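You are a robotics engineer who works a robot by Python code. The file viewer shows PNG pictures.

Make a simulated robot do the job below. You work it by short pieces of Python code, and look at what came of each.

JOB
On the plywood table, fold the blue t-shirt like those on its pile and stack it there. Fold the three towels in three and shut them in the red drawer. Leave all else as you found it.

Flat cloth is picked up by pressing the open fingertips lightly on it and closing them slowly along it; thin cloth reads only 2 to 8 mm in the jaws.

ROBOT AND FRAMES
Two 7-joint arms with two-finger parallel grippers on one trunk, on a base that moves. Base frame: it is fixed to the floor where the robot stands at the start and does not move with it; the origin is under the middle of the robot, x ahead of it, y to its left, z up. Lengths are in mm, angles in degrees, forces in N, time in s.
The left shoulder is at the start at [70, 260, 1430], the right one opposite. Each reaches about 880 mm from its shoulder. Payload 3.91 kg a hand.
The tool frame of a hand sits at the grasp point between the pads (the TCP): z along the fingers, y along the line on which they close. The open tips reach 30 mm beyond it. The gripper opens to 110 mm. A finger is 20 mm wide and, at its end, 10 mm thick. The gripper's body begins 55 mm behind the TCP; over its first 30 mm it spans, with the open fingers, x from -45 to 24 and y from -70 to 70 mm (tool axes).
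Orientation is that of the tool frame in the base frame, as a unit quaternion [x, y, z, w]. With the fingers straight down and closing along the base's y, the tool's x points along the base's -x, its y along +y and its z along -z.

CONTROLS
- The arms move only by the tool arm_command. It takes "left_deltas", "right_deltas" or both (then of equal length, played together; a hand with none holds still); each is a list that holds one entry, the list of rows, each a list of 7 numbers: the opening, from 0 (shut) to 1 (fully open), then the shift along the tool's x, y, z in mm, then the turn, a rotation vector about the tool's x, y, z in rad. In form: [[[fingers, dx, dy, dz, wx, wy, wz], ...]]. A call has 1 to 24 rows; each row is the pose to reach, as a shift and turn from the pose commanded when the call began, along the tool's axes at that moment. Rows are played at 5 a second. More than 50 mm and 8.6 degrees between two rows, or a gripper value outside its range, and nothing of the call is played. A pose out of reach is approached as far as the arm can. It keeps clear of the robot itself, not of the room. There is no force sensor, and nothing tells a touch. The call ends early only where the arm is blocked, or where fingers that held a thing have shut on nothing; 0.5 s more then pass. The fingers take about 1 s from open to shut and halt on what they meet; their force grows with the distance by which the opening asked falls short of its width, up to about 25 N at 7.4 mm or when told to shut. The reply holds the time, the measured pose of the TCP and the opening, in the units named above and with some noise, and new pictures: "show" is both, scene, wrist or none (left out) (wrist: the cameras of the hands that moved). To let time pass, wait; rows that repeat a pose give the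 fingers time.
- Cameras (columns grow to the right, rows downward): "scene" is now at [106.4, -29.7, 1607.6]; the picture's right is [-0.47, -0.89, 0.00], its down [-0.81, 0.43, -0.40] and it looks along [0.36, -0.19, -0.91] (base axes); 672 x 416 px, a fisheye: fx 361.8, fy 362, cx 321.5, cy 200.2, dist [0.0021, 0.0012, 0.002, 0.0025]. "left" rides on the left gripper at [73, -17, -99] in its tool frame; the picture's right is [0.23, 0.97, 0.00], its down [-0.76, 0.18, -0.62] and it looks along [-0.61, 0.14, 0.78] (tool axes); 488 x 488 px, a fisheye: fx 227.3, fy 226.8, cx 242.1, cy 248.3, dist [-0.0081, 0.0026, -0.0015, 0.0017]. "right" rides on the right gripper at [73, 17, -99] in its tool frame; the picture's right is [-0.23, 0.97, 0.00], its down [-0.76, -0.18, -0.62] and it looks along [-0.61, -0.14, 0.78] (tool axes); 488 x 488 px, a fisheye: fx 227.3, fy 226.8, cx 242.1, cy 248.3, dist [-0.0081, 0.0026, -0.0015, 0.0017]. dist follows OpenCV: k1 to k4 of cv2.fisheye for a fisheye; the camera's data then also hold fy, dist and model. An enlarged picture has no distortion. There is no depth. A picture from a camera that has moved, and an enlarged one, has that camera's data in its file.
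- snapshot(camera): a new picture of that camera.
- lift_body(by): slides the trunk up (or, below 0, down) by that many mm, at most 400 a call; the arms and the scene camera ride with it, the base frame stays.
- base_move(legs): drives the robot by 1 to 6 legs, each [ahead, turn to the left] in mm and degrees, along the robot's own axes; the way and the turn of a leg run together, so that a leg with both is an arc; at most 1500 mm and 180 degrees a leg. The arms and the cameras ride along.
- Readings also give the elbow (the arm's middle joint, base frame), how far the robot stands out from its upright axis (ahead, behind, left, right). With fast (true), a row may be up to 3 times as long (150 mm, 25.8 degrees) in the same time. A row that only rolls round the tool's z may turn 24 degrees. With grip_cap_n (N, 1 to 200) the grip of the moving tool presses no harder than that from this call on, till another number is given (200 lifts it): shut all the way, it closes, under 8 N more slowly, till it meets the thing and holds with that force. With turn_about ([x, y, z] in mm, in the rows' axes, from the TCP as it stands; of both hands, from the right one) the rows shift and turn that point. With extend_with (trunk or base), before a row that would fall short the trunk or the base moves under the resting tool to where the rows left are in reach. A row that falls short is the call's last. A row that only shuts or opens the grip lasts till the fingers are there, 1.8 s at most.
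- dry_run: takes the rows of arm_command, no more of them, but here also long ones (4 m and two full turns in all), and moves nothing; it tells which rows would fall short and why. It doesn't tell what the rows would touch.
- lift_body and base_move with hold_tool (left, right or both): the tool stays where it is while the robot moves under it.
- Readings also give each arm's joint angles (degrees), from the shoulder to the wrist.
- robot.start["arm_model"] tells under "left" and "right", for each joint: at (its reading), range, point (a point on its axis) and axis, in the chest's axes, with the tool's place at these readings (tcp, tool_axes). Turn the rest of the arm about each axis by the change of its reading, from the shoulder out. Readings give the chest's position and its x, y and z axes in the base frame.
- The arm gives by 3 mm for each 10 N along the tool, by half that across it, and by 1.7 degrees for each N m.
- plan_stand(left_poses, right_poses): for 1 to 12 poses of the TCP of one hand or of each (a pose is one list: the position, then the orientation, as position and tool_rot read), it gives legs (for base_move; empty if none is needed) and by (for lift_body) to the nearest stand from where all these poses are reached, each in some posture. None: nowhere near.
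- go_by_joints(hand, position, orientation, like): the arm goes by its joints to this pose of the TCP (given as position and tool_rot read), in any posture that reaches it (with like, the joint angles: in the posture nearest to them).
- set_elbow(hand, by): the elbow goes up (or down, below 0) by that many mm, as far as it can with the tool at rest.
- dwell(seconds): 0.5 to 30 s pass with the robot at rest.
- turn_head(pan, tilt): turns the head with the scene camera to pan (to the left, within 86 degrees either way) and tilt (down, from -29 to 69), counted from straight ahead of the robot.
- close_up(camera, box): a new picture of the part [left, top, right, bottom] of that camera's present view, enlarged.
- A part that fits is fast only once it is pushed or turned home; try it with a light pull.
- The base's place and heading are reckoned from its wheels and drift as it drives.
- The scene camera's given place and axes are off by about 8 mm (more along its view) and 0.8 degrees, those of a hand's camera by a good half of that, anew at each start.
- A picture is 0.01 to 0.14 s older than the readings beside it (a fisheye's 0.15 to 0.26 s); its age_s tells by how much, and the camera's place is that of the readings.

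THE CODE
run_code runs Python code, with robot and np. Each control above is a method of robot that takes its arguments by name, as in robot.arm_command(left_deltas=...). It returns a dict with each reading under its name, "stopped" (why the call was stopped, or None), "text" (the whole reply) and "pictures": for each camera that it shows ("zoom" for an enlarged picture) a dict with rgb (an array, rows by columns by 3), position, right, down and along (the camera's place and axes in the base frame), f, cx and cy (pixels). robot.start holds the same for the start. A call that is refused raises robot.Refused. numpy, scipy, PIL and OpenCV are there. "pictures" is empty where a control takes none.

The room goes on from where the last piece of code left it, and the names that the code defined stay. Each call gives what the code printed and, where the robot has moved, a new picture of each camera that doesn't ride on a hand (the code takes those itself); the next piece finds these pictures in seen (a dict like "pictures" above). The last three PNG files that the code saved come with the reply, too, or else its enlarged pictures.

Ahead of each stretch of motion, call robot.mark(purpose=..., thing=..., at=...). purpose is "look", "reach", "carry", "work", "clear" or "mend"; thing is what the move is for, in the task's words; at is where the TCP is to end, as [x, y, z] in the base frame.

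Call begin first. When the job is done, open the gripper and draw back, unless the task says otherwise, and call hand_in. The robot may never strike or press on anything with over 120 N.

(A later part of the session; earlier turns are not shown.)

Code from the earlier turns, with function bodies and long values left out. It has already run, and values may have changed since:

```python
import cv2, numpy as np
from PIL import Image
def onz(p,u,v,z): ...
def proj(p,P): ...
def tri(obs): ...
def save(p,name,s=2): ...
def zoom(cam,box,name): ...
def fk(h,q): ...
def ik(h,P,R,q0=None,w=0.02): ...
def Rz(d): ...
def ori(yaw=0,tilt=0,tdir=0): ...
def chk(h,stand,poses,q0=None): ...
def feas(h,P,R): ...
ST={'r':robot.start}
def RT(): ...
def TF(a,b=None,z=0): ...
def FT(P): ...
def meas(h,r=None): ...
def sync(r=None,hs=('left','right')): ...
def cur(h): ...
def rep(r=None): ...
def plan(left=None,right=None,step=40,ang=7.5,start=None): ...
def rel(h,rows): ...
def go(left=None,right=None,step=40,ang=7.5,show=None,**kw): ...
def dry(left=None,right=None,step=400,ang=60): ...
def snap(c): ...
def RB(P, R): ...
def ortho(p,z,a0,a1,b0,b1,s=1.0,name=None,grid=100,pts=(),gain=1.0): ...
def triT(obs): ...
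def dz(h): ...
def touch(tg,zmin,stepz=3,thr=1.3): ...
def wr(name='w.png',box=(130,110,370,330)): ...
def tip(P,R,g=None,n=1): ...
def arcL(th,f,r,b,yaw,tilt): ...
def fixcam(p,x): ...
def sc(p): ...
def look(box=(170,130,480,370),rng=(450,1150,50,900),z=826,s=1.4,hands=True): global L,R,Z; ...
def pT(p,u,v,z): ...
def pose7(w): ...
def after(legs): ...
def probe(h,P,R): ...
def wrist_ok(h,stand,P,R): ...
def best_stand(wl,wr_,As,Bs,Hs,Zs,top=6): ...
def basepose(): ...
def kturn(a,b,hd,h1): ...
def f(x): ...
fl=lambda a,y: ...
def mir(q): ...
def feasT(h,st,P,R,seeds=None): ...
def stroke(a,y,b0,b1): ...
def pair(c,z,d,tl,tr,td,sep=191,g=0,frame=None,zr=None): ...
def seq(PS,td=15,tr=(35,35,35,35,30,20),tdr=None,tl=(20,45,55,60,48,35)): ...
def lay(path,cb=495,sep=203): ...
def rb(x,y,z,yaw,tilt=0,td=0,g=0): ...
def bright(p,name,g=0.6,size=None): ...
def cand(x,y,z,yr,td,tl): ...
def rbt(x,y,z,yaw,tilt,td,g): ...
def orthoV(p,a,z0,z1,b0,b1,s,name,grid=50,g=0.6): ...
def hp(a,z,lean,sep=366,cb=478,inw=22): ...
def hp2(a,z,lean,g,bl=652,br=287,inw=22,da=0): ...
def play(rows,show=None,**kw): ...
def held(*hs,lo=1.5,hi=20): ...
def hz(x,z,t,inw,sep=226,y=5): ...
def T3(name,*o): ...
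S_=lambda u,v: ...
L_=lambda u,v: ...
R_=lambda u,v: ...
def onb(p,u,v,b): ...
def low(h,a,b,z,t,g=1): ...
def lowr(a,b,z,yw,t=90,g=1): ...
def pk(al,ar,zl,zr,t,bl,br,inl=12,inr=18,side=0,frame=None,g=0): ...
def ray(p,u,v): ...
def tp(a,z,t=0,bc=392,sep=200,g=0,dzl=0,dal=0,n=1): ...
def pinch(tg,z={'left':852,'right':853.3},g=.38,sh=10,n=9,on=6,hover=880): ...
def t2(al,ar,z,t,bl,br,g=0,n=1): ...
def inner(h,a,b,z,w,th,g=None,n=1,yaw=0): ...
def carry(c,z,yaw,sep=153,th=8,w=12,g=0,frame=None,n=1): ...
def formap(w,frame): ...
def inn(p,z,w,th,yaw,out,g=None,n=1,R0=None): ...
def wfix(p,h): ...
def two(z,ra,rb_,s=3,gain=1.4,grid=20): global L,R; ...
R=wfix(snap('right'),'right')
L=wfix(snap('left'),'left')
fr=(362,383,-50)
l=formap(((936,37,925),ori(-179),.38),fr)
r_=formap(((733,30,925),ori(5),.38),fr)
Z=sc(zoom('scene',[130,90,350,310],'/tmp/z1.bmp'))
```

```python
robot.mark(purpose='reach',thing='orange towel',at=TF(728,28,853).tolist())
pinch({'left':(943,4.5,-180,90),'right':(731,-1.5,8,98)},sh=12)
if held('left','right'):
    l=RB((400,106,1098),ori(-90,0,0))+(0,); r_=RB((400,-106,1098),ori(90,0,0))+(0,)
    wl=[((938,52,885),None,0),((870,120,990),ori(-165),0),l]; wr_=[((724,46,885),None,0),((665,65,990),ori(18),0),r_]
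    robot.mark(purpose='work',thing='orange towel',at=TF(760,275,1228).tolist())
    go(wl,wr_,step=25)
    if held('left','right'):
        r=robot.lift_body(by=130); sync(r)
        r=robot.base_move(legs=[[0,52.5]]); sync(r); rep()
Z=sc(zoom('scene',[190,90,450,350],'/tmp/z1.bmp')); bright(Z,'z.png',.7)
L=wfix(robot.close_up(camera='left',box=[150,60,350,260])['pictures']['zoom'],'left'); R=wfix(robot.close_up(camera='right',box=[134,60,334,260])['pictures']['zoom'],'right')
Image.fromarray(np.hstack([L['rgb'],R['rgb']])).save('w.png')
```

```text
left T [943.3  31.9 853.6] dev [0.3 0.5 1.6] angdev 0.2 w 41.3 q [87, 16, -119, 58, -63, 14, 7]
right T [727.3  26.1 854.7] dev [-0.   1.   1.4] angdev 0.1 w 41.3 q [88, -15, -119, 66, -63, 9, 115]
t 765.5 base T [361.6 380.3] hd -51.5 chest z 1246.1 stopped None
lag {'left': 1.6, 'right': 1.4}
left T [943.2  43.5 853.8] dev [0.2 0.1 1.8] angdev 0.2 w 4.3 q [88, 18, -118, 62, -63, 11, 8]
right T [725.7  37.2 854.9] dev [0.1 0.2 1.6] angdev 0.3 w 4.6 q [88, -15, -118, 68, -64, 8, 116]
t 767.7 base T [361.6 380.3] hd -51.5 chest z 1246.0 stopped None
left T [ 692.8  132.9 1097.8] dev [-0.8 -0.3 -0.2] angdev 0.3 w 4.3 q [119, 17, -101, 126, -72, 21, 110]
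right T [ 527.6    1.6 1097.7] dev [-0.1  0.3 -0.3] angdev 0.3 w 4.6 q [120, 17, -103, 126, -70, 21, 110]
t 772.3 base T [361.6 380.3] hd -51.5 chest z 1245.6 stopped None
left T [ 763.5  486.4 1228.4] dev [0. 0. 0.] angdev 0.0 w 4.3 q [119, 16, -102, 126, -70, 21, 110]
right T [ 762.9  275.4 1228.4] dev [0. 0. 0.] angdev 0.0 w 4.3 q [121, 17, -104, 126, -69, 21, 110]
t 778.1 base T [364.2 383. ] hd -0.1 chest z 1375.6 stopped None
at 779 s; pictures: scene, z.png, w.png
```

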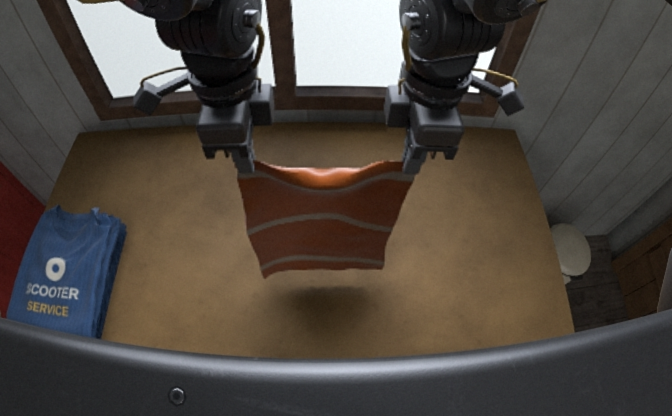

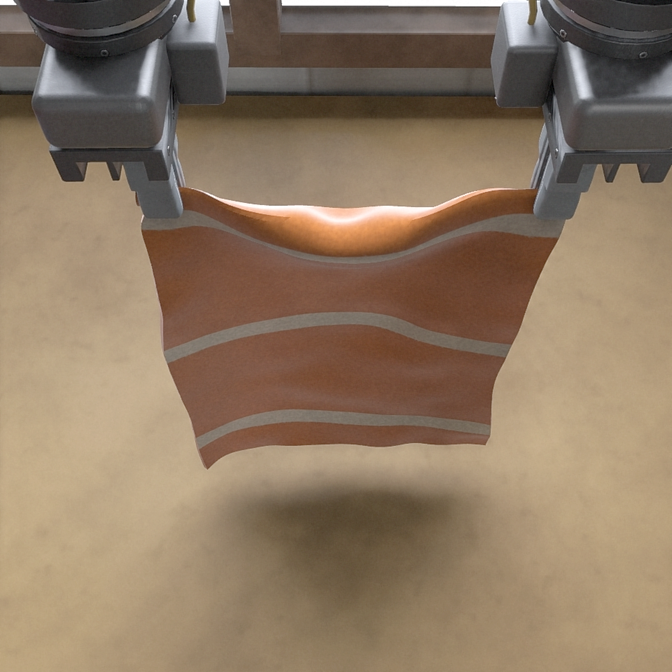

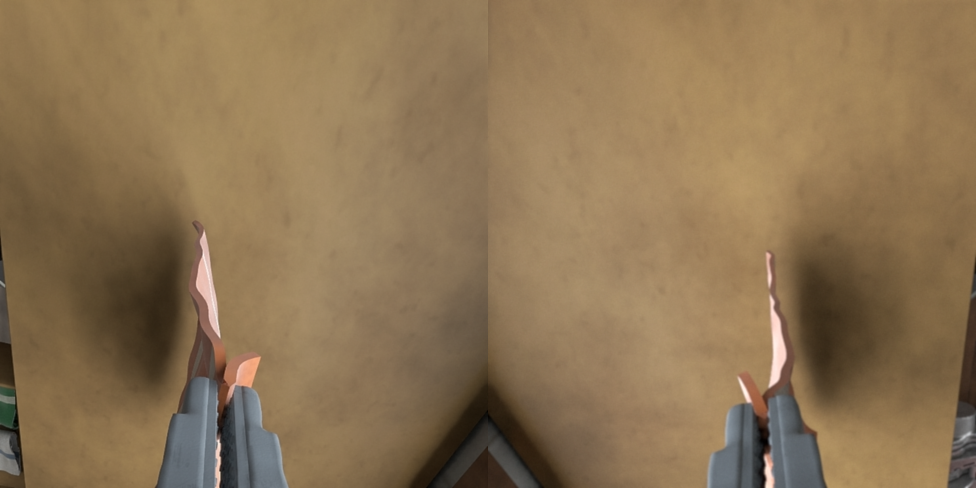

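```python
T3('BL',(Z,207,468),(L,196,222)); T3('BR',(Z,486,444),(R,769-488,252))
W=[tp(698,1190,0,bc=383,sep=215,n=6),tp(706,1160,-3,bc=383,sep=215,n=3),tp(938,925,0,bc=383,sep=216)]
robot.mark(purpose='work',thing='orange towel',at=TF(W[-1][1][0]).tolist())
go([w[0] for w in W],[w[1] for w in W],step=22)
Z=sc(zoom('scene',[215,130,425,340],'/tmp/z1.bmp')); ortho(Z,825,640,1060,200,600,2,'z.png',grid=50,gain=1.2)
two(825,(660,980,390,550),(660,980,220,380),s=3,gain=1.2,grid=20)
```

```text
BL [734.  508.3 854.4] [2. 2.]
BR [752.  266.4 861.9] [0.9 0.9]
left T [939.  491.8 954. ] dev [ 1.   0.8 -1. ] angdev 0.3 w 4.3 q [87, 5, -123, 70, -58, 8, 68]
right T [938.8 275.8 954.7] dev [ 0.8  0.8 -0.3] angdev 0.3 w 4.3 q [88, 4, -125, 70, -56, 10, 69]
t 784.5 base T [364.2 383. ] hd -0.1 chest z 1374.9 stopped None
at 785 s; pictures: scene, z.png, o.png
```

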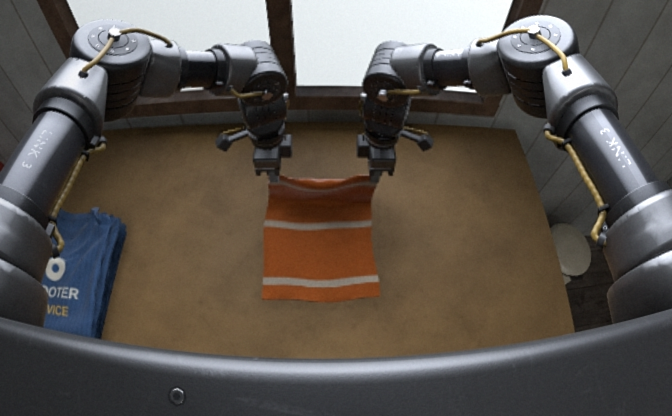

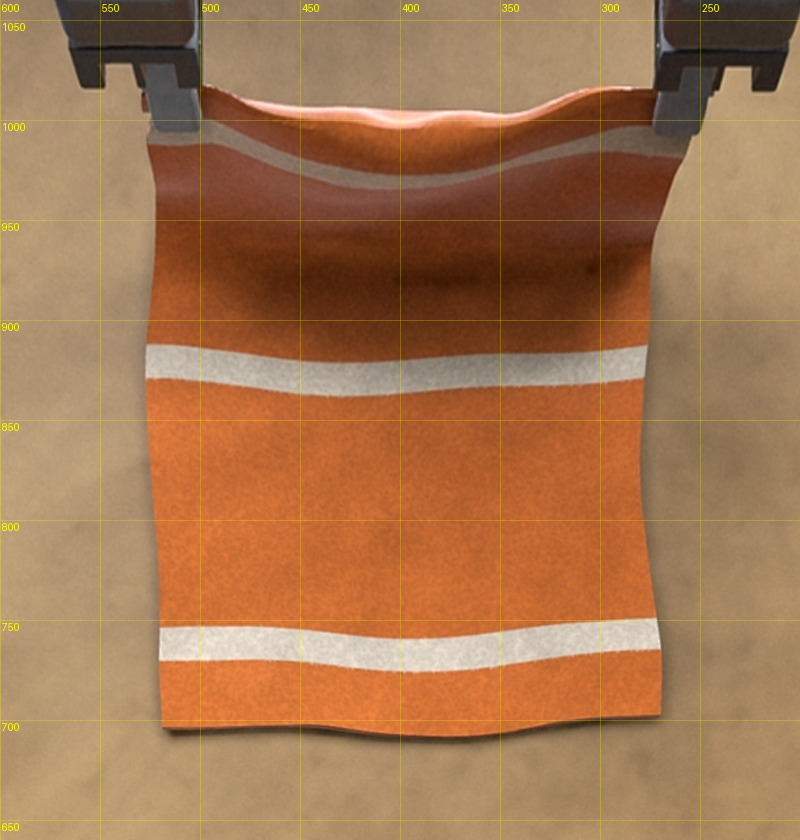

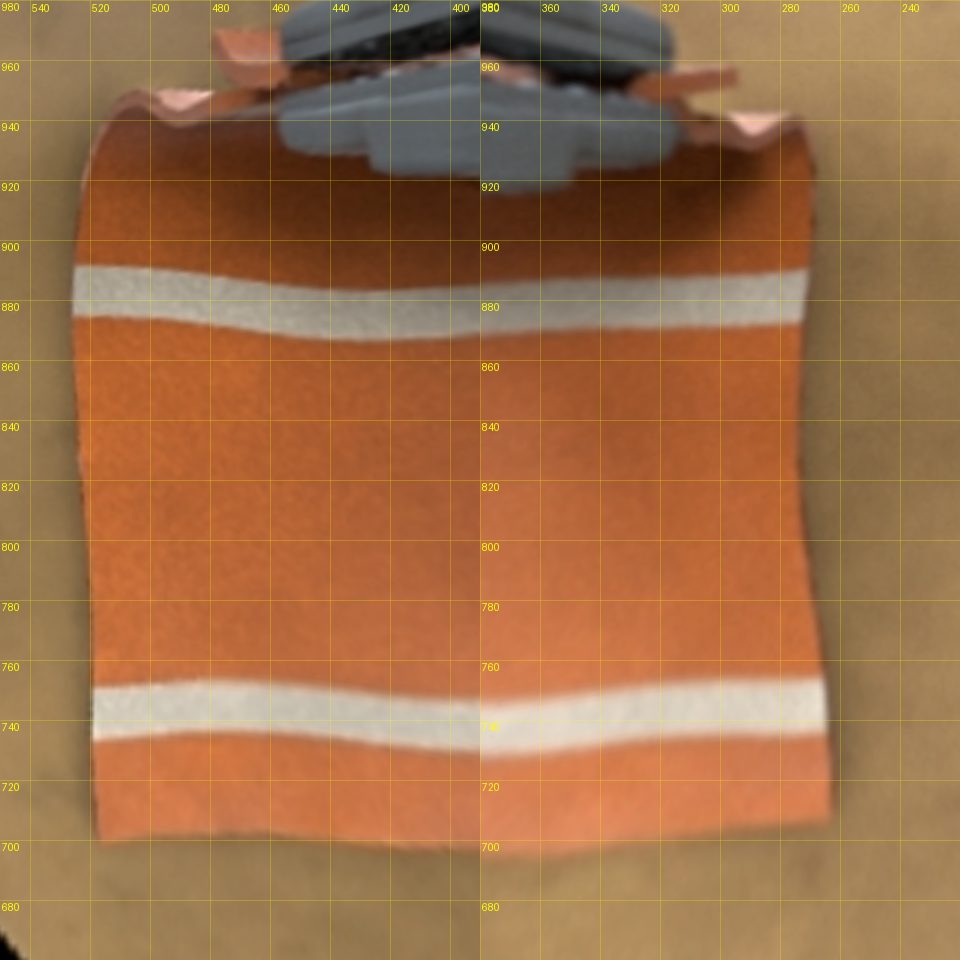

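```python
bl,br=507,290
W=[t2(915,915,892,11,bl-6,br-6),t2(881,881,847,22,bl,br)]
robot.mark(purpose='work',thing='orange towel',at=TF(W[-1][1][0]).tolist())
go([w[0] for w in W],[w[1] for w in W],step=16)
two(828,(680,1000,400,560),(680,1000,230,390),s=3,gain=1.2,grid=20)
L=robot.close_up(camera='left',box=[130,110,370,350])['pictures']['zoom']; R=robot.close_up(camera='right',box=[114,110,354,350])['pictures']['zoom']
Image.fromarray(np.hstack([L['rgb'],R['rgb']])).save('w.png')
```

```text
left T [869.8 507.6 874.6] dev [ 0.1  0.6 -0.2] angdev 0.1 w 4.1 q [77, 12, -126, 93, -47, -37, 78]
right T [871.  290.6 874.6] dev [ 1.2  0.6 -0.2] angdev 0.0 w 4.3 q [76, 7, -125, 90, -50, -36, 81]
t 786.6 base T [364.2 383. ] hd -0.1 chest z 1376.3 stopped None
at 787 s; pictures: scene, o.png, w.png
```

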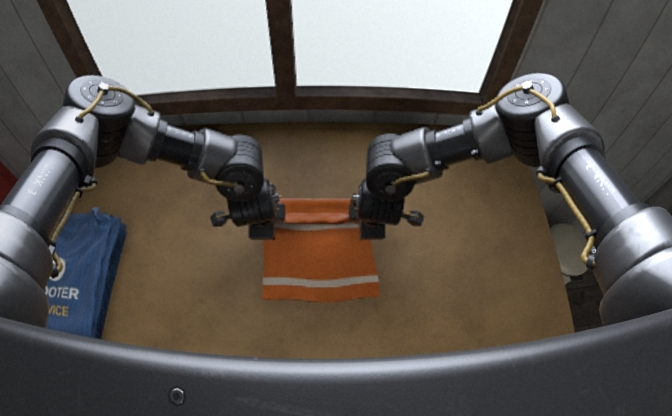

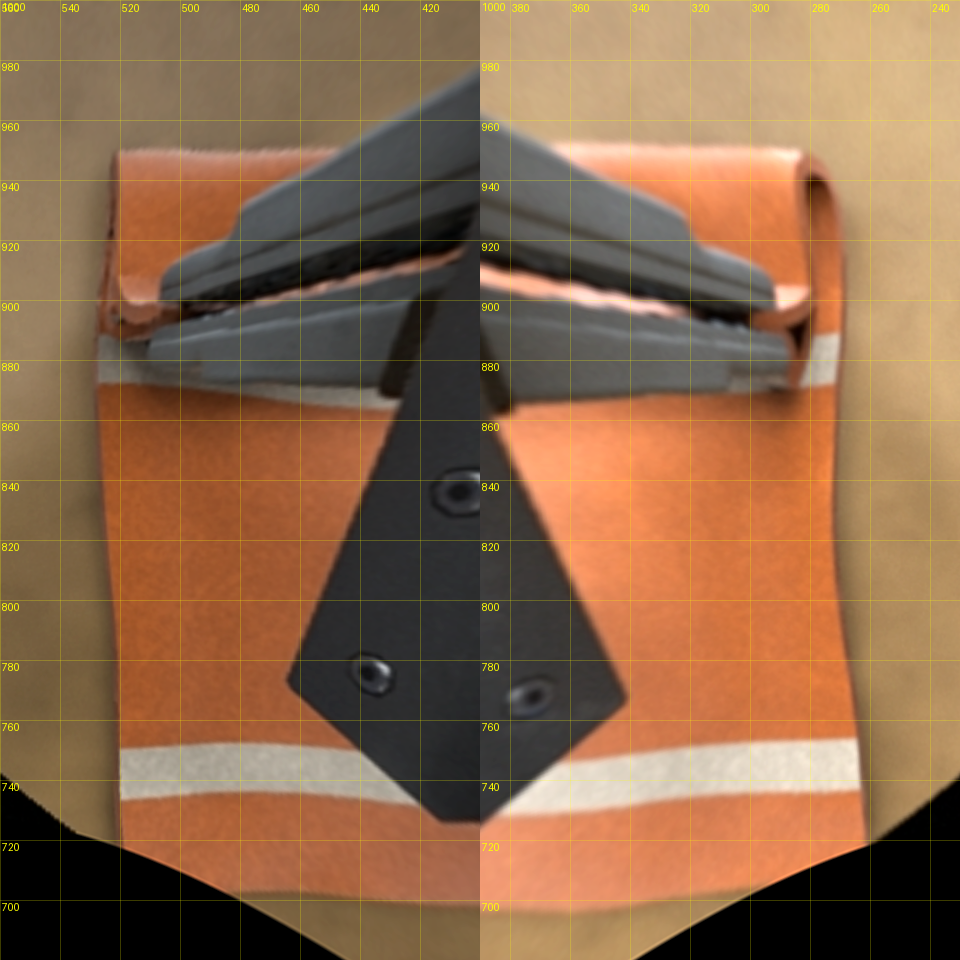

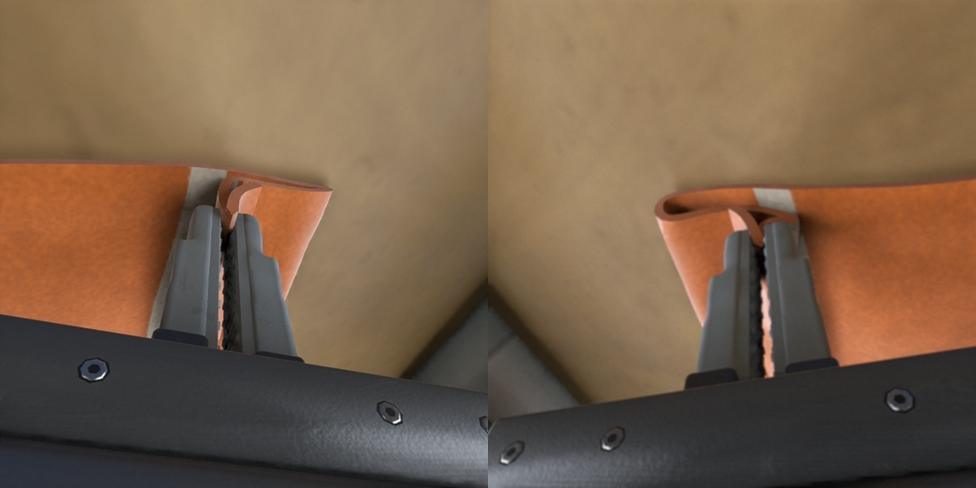

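```python
bl,br=504,286
W=[t2(879,878,853,22,bl,br,n=2),t2(875,874,854,17,bl,br,g=.25,n=3),t2(845,844,854,8,bl,br,g=.35),t2(750,752,880,0,502,282,g=.38)]
robot.mark(purpose='work',thing='orange towel',at=TF(W[-1][1][0]).tolist())
go([w[0] for w in W],[w[1] for w in W],step=14)
two(826,(680,1000,400,560),(680,1000,230,390),s=3,gain=1.2,grid=20)
L=robot.close_up(camera='left',box=[150,110,390,350])['pictures']['zoom']; R=robot.close_up(camera='right',box=[94,110,334,350])['pictures']['zoom']
Image.fromarray(np.hstack([L['rgb'],R['rgb']])).save('w.png')
Z=sc(zoom('scene',[240,160,400,320],'z.png'))
```

```text
left T [750.3 503.2 909.5] dev [ 0.3  1.2 -0.5] angdev 0.2 w 41.0 q [79, 14, -120, 108, -61, -20, 93]
right T [752.4 282.8 909.9] dev [ 0.4  0.8 -0.1] angdev 0.3 w 41.8 q [78, 10, -119, 106, -63, -19, 94]
t 789.8 base T [364.2 383. ] hd -0.1 chest z 1374.7 stopped None
at 790 s; pictures: scene, o.png, w.png, z.png
```

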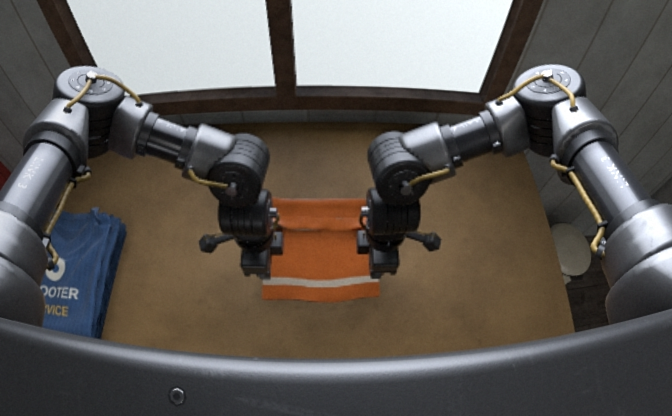

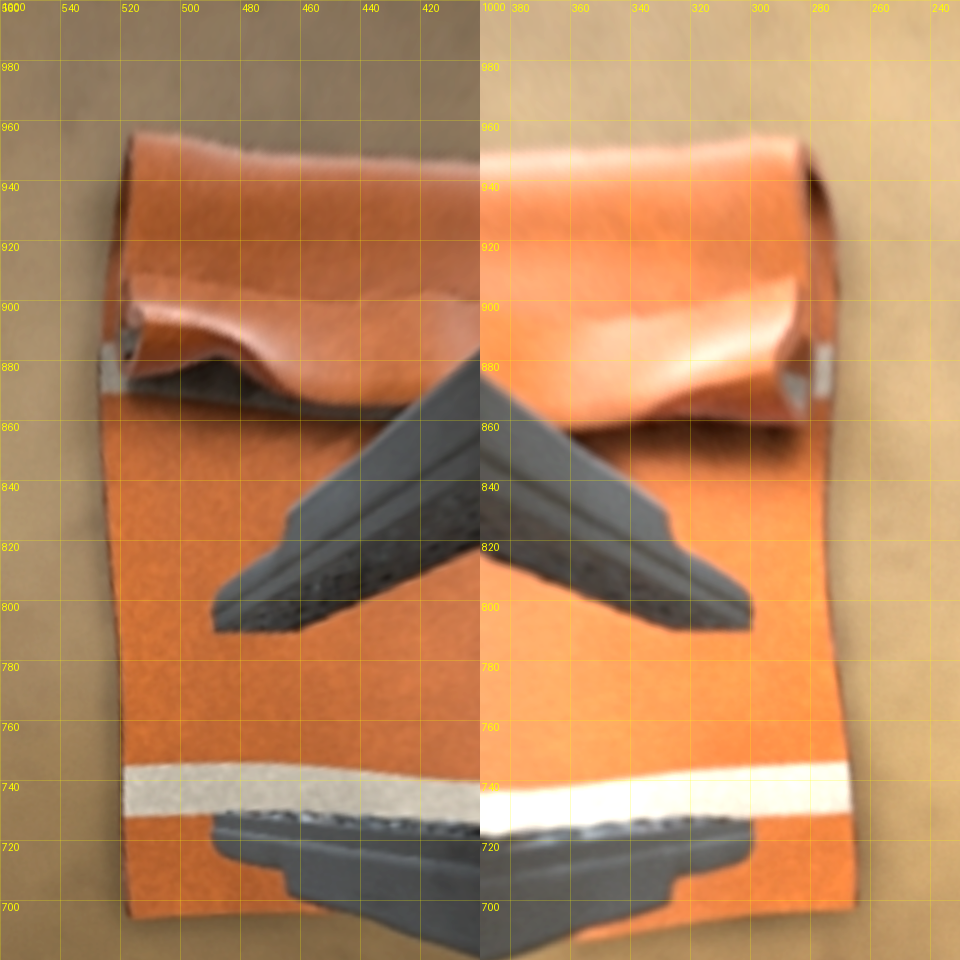

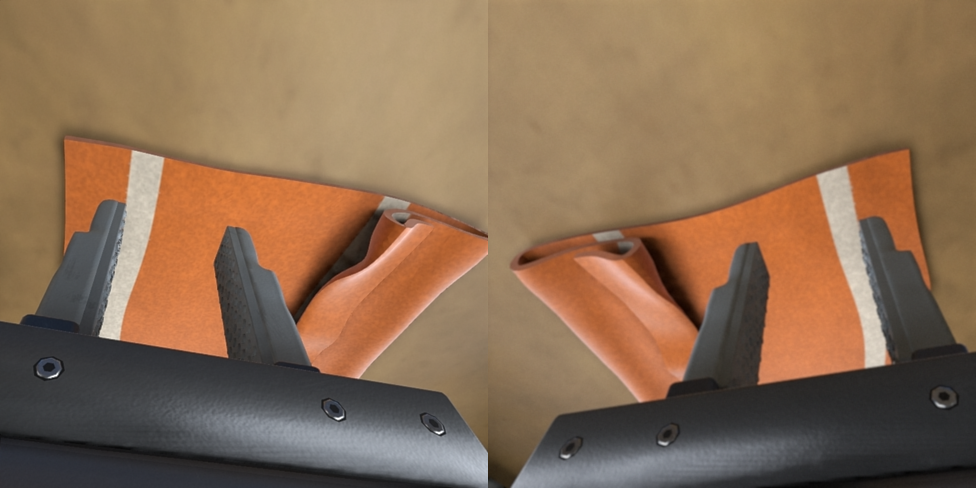

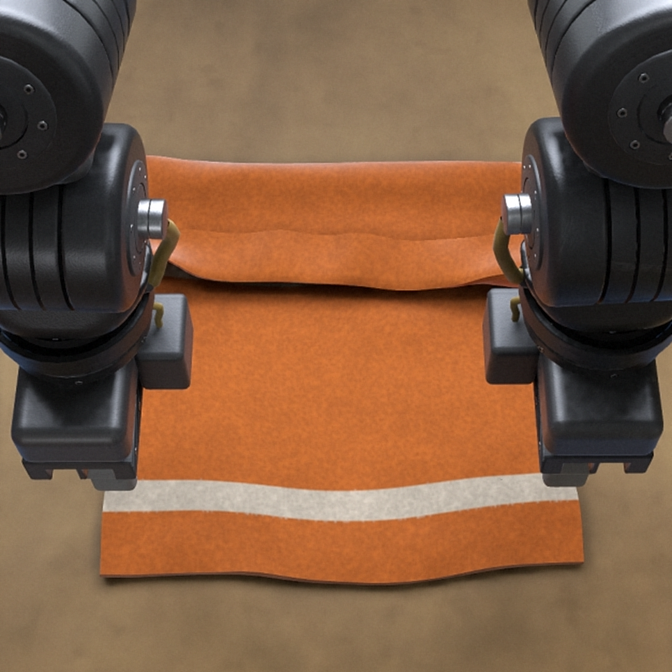

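```python
W=[t2(895,895,872,0,494,303),t2(916,916,856,0,494,303),t2(914,914,840,0,494,303,n=2)]
robot.mark(purpose='mend',thing='orange towel',at=TF(840,303,870).tolist())
W2=[t2(868,868,839.5,0,494,303),t2(838,838,841,0,494,303),t2(815,815,858,0,496,298),t2(750,752,880,0,502,282,g=.38)]
go([w[0] for w in W],[w[1] for w in W],step=35)
go([w[0] for w in W2],[w[1] for w in W2],step=13)
two(826,(680,1000,400,560),(680,1000,230,390),s=3,gain=1.2,grid=20)
L=robot.close_up(camera='left',box=[150,110,390,350])['pictures']['zoom']; R=robot.close_up(camera='right',box=[94,110,334,350])['pictures']['zoom']
Image.fromarray(np.hstack([L['rgb'],R['rgb']])).save('w.png')
Z=sc(zoom('scene',[240,160,400,320],'z.png'))
```

```text
left T [914.7 494.4 869.2] dev [ 0.7  0.4 -0.8] angdev 0.1 w 0.0 q [77, 5, -123, 64, -54, 2, 64]
right T [915.5 303.  869.4] dev [ 1.5  0.  -0.6] angdev 0.2 w 0.0 q [76, 0, -122, 59, -55, 3, 64]
t 792.1 base T [364.2 383. ] hd -0.1 chest z 1376.0 stopped None
left T [750.3 503.1 909.3] dev [ 0.3  1.1 -0.7] angdev 0.2 w 42.0 q [79, 14, -121, 109, -61, -21, 93]
right T [752.6 282.6 909.5] dev [ 0.6  0.6 -0.5] angdev 0.2 w 41.8 q [78, 10, -120, 106, -62, -19, 94]
t 796.3 base T [364.2 383. ] hd -0.1 chest z 1375.2 stopped None
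at 796 s; pictures: scene, o.png, w.png, z.png
```

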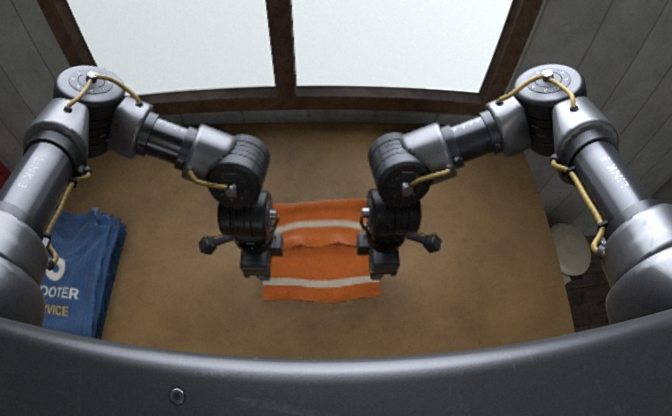

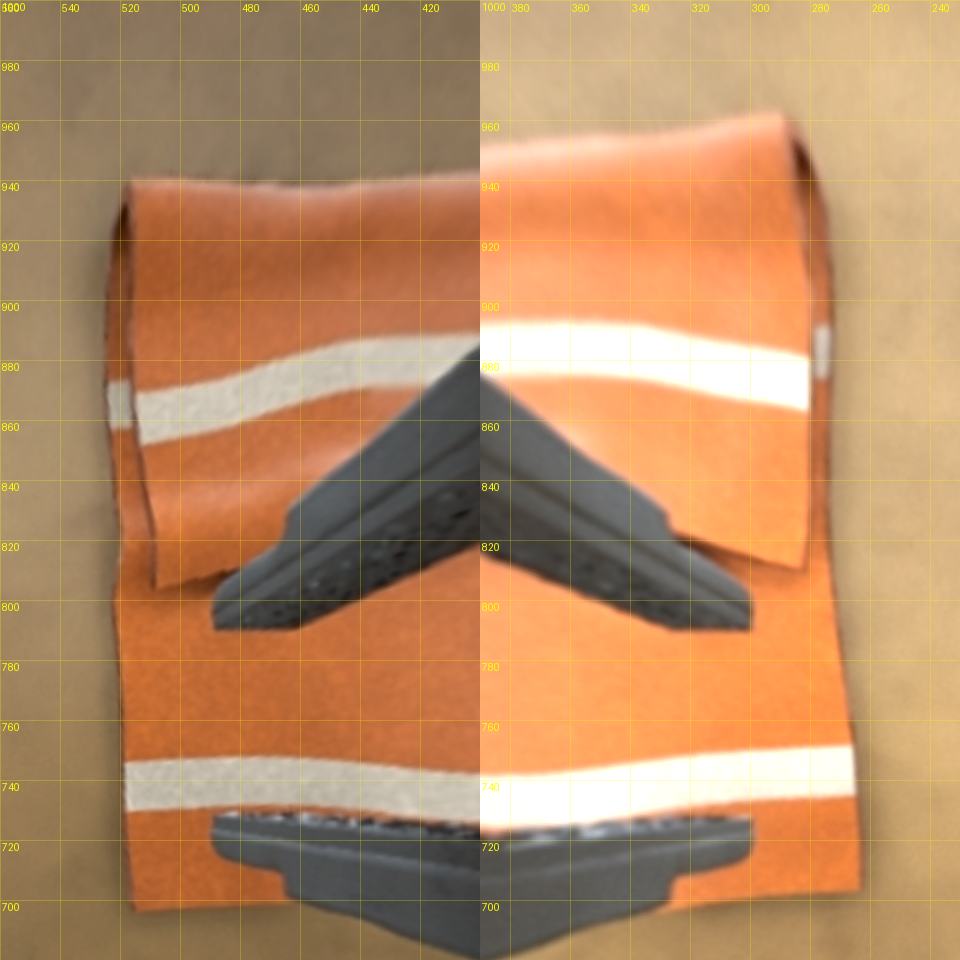

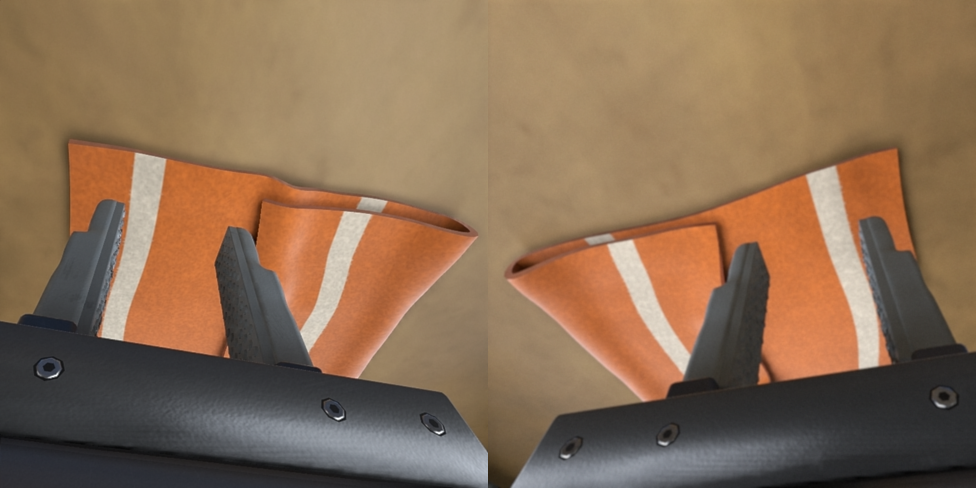

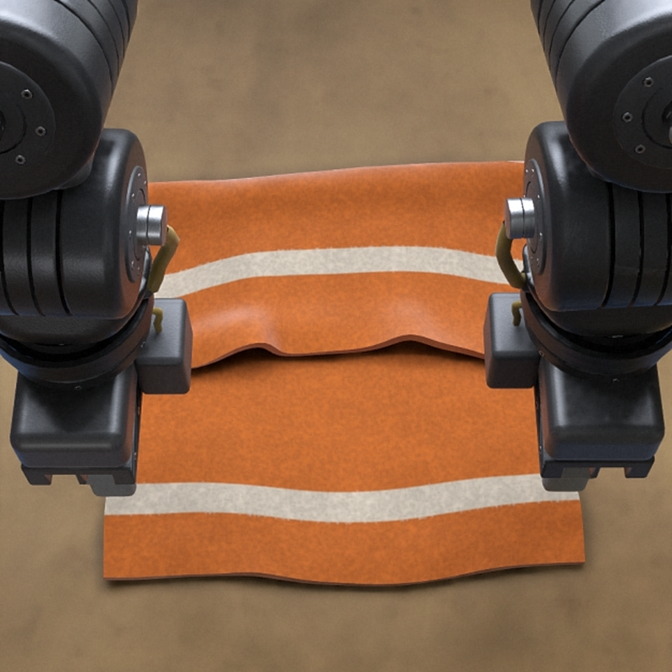

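```python
robot.mark(purpose='reach',thing='orange towel',at=TF(730,282,853).tolist())
pinch({'left':(698,500,-90,0),'right':(703,280,90,0)},sh=11)
two(828,(680,1000,400,560),(680,1000,230,390),s=3,gain=1.2,grid=20)
Z=sc(zoom('scene',[240,160,400,320],'/tmp/z1.bmp')); ortho(Z,830,660,1000,230,560,2.5,'z.png',grid=50,gain=1.2)
```

```text
left T [725.3 500.6 853.7] dev [0.4 0.6 1.7] angdev 0.3 w 42.0 q [71, 12, -123, 103, -57, -26, 89]
right T [730.5 281.1 854.4] dev [0.6 1.1 1.1] angdev 0.3 w 41.8 q [71, 10, -122, 101, -58, -25, 89]
t 797.6 base T [364.2 382.9] hd -0.1 chest z 1375.5 stopped None
lag {'left': 1.7, 'right': 1.1}
left T [734.9 500.3 853.6] dev [-1.   0.3  1.6] angdev 0.3 w 4.3 q [72, 12, -124, 102, -56, -24, 88]
right T [739.8 280.8 854.4] dev [-1.1  0.8  1.1] angdev 0.4 w 4.3 q [72, 10, -122, 100, -58, -24, 88]
t 799.8 base T [364.2 383. ] hd -0.1 chest z 1375.3 stopped None
at 800 s; pictures: scene, o.png, z.png
```

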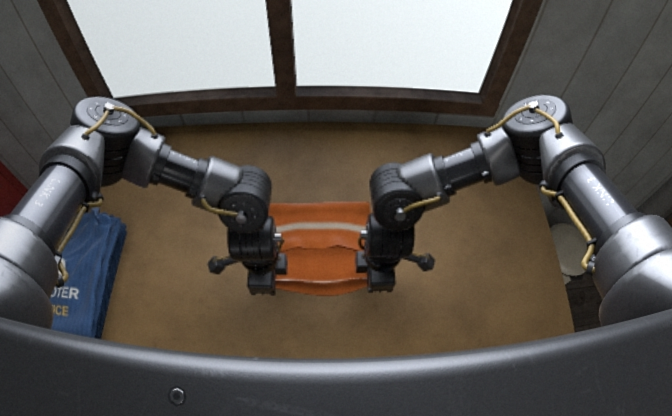

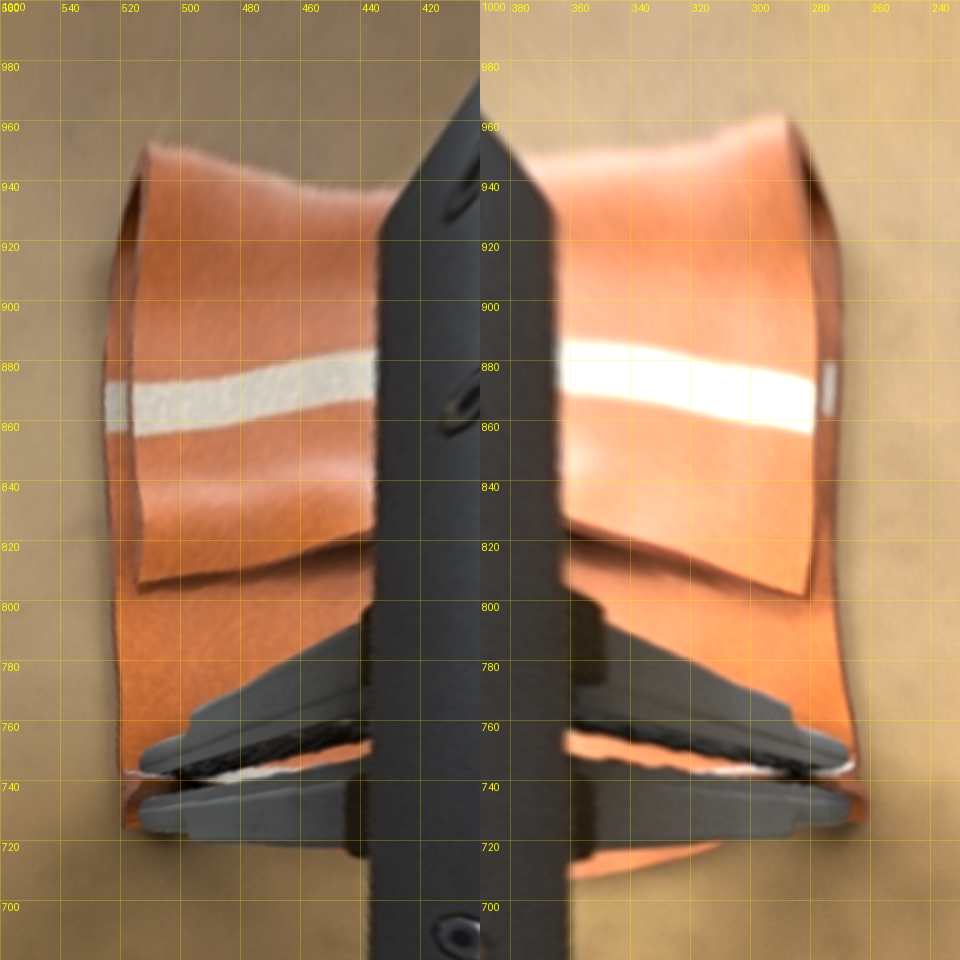

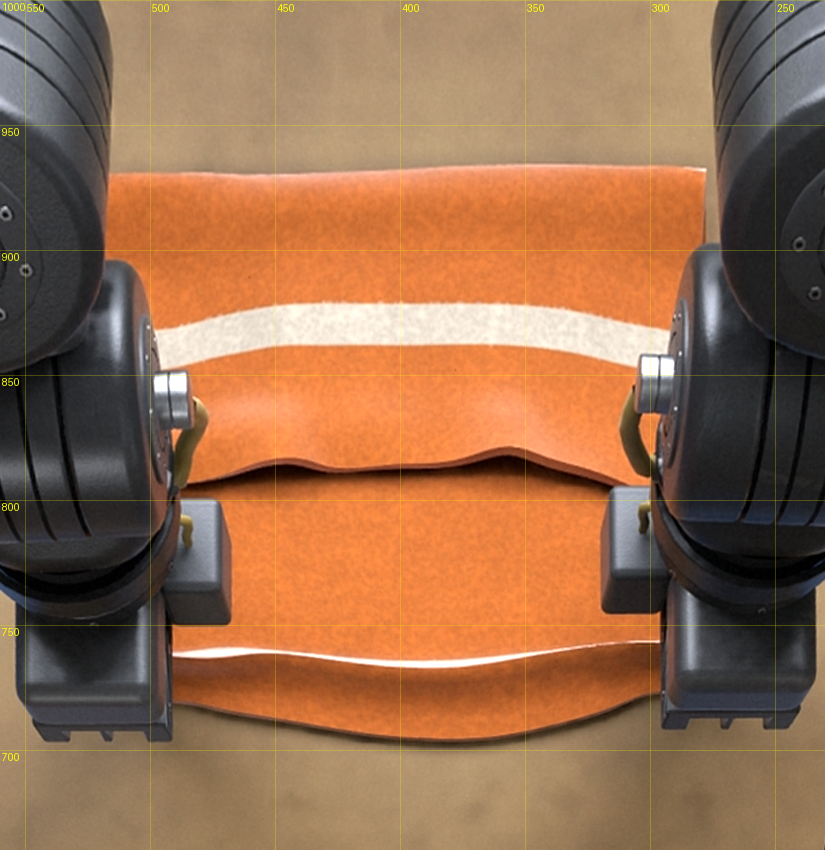

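```python
W=[t2(746,750,842,0,500,280),t2(808,810,895,-11,502,285),t2(882,884,857,-21,504,288)]
robot.mark(purpose='work',thing='orange towel',at=TF(W[-1][1][0]).tolist())
go([w[0] for w in W],[w[1] for w in W],step=16)
L=robot.close_up(camera='left',box=[110,110,350,350])['pictures']['zoom']; R=robot.close_up(camera='right',box=[134,110,374,350])['pictures']['zoom']
Image.fromarray(np.hstack([L['rgb'],R['rgb']])).save('w.png')
two(830,(760,1000,400,560),(760,1000,230,390),s=3,gain=1.1,grid=20)
Z=sc(zoom('scene',[240,150,400,310],'z.png'))
```

```text
left T [893.8 504.8 884.5] dev [ 1.   0.8 -0.5] angdev 0.2 w 4.3 q [75, -5, -132, 40, -65, 36, 50]
right T [895.7 288.9 885.1] dev [1.  0.9 0.1] angdev 0.2 w 4.3 q [74, -11, -136, 33, -65, 41, 51]
t 803.1 base T [364.2 383. ] hd -0.1 chest z 1376.1 stopped None
at 803 s; pictures: scene, w.png, o.png, z.png
```

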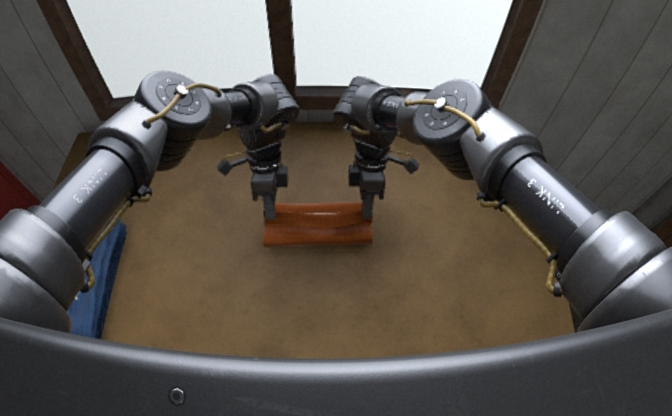

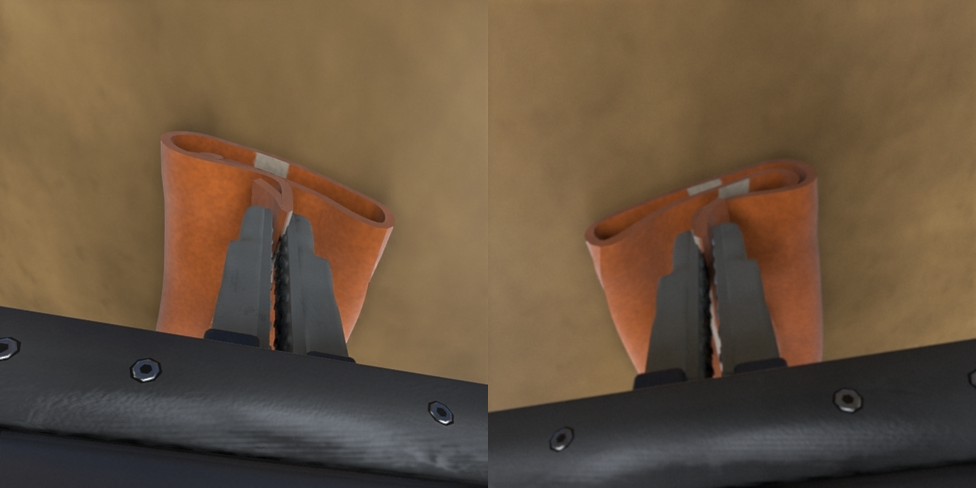

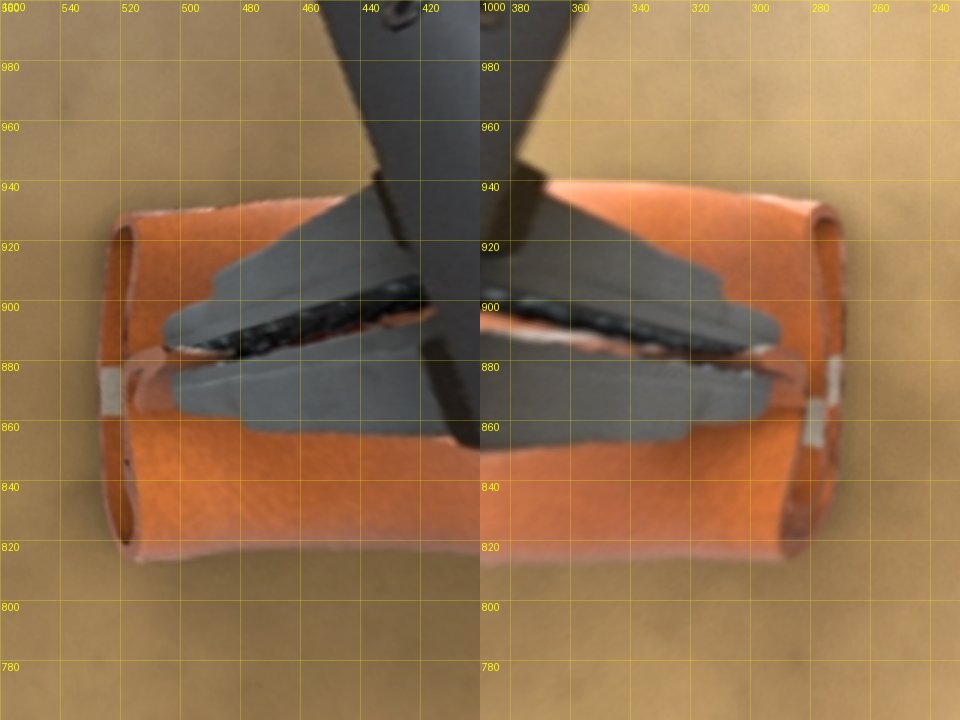

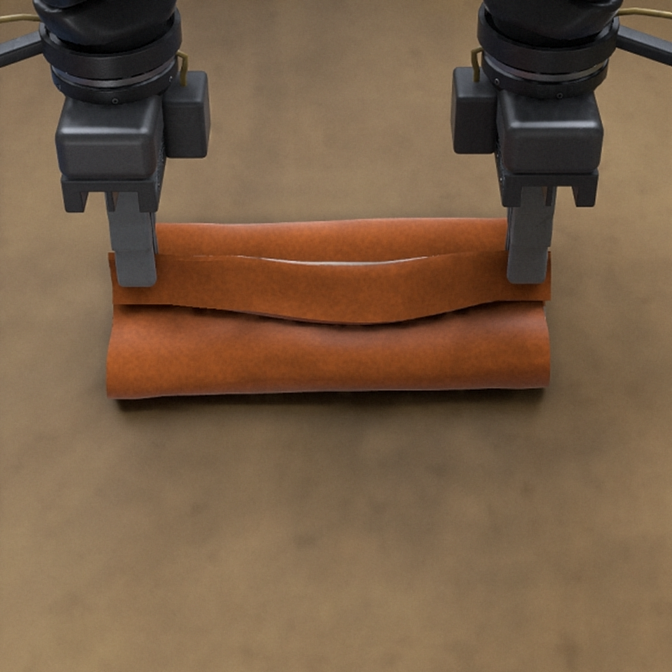

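```python
W=[t2(886,888,856,-16,504,286,g=.25,n=3),t2(916,918,855,-8,504,286,g=.35),t2(930,932,880,0,504,286,g=.38)]
robot.mark(purpose='work',thing='orange towel',at=TF(W[-1][1][0]).tolist())
go([w[0] for w in W],[w[1] for w in W],step=12)
Z=sc(zoom('scene',[240,150,400,310],'z.png'))
two(832,(760,1000,400,560),(760,1000,230,390),s=3,gain=1.1,grid=20)
L=robot.close_up(camera='left',box=[70,90,310,330])['pictures']['zoom']; R=robot.close_up(camera='right',box=[174,90,414,330])['pictures']['zoom']
Image.fromarray(np.hstack([L['rgb'],R['rgb']])).save('w.png')
```

```text
left T [930.8 504.5 909.4] dev [ 0.8  0.5 -0.6] angdev 0.1 w 42.2 q [81, 6, -122, 67, -57, 4, 64]
right T [932.6 287.3 910. ] dev [0.6 1.3 0. ] angdev 0.3 w 42.2 q [80, 3, -119, 62, -59, 4, 63]
t 805.8 base T [364.2 383. ] hd -0.1 chest z 1375.4 stopped None
at 806 s; pictures: scene, z.png, o.png, w.png
```

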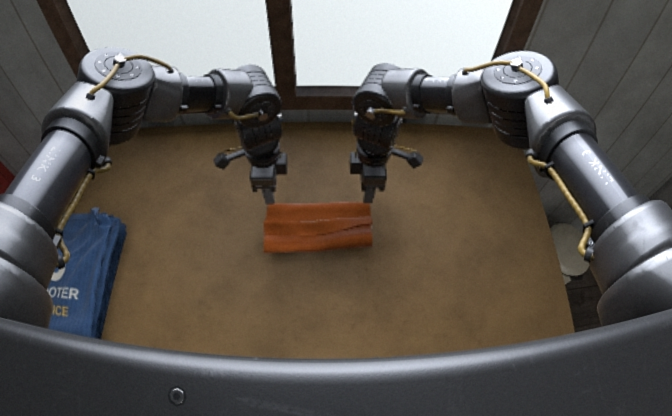

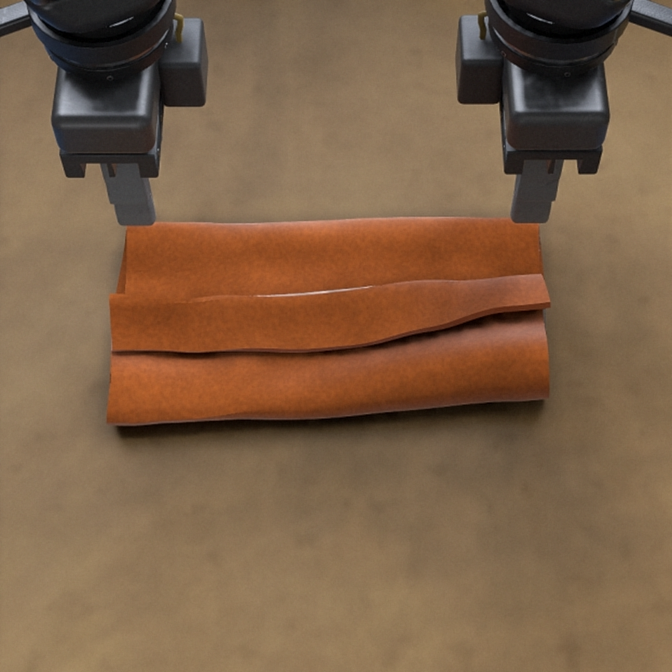

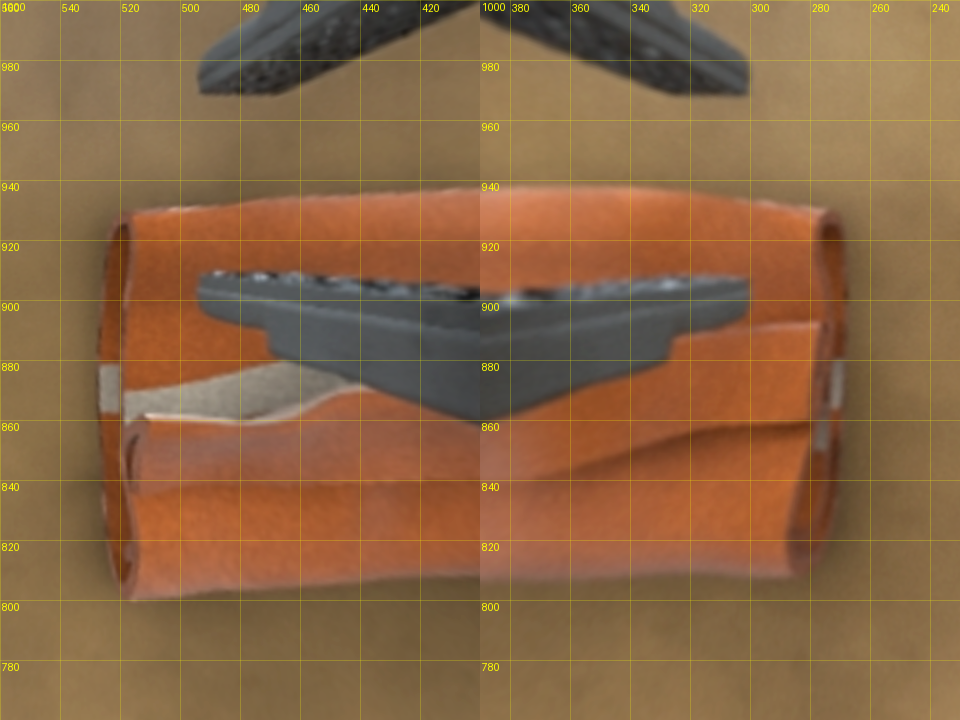

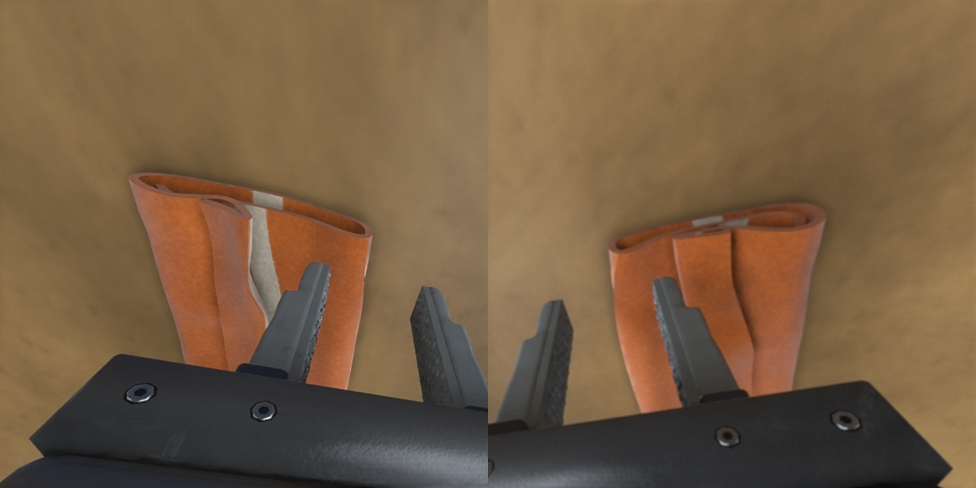

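```python
Lw=wfix(L,'left'); Rw=wfix(R,'right')
T3('L rear',(Z,111,350),(Lw,200,201)); T3('L front',(Z,108,294),(Lw,250,215)); T3('R rear',(Z,550,305),(Rw,244,231)); T3('R front',(Z,543,275),(Rw,186,238))
T3('L fold',(Z,107,420),(Lw,130,178)); T3('R fold',(Z,549,397),(Rw,337,212)); T3('R far',(Z,541,228),(Rw,122,248))
L2=robot.close_up(camera='left',box=[125,140,225,240])['pictures']['zoom']; R2=robot.close_up(camera='right',box=[245,150,345,250])['pictures']['zoom']
im=np.hstack([L2['rgb'],R2['rgb']]); Image.fromarray((255*(im/255.)**.7).astype(np.uint8)).resize((1708,854),Image.LANCZOS).save('w.png')
```

```text
L rear [840.3 520.1 844.7] [1.5 1.5]
L front [868.7 522.8 856.9] [1.1 1.1]
R rear [864.1 276.2 847.1] [2.1 2.1]
R front [891.7 277.5 832.9] [1.1 1.1]
L fold [802.6 520.3 835.4] [1.5 1.5]
R fold [812.6 280.1 838.6] [1.4 1.4]
R far [928.9 276.4 825.5] [0.5 0.5]
at 806 s; pictures: w.png
```

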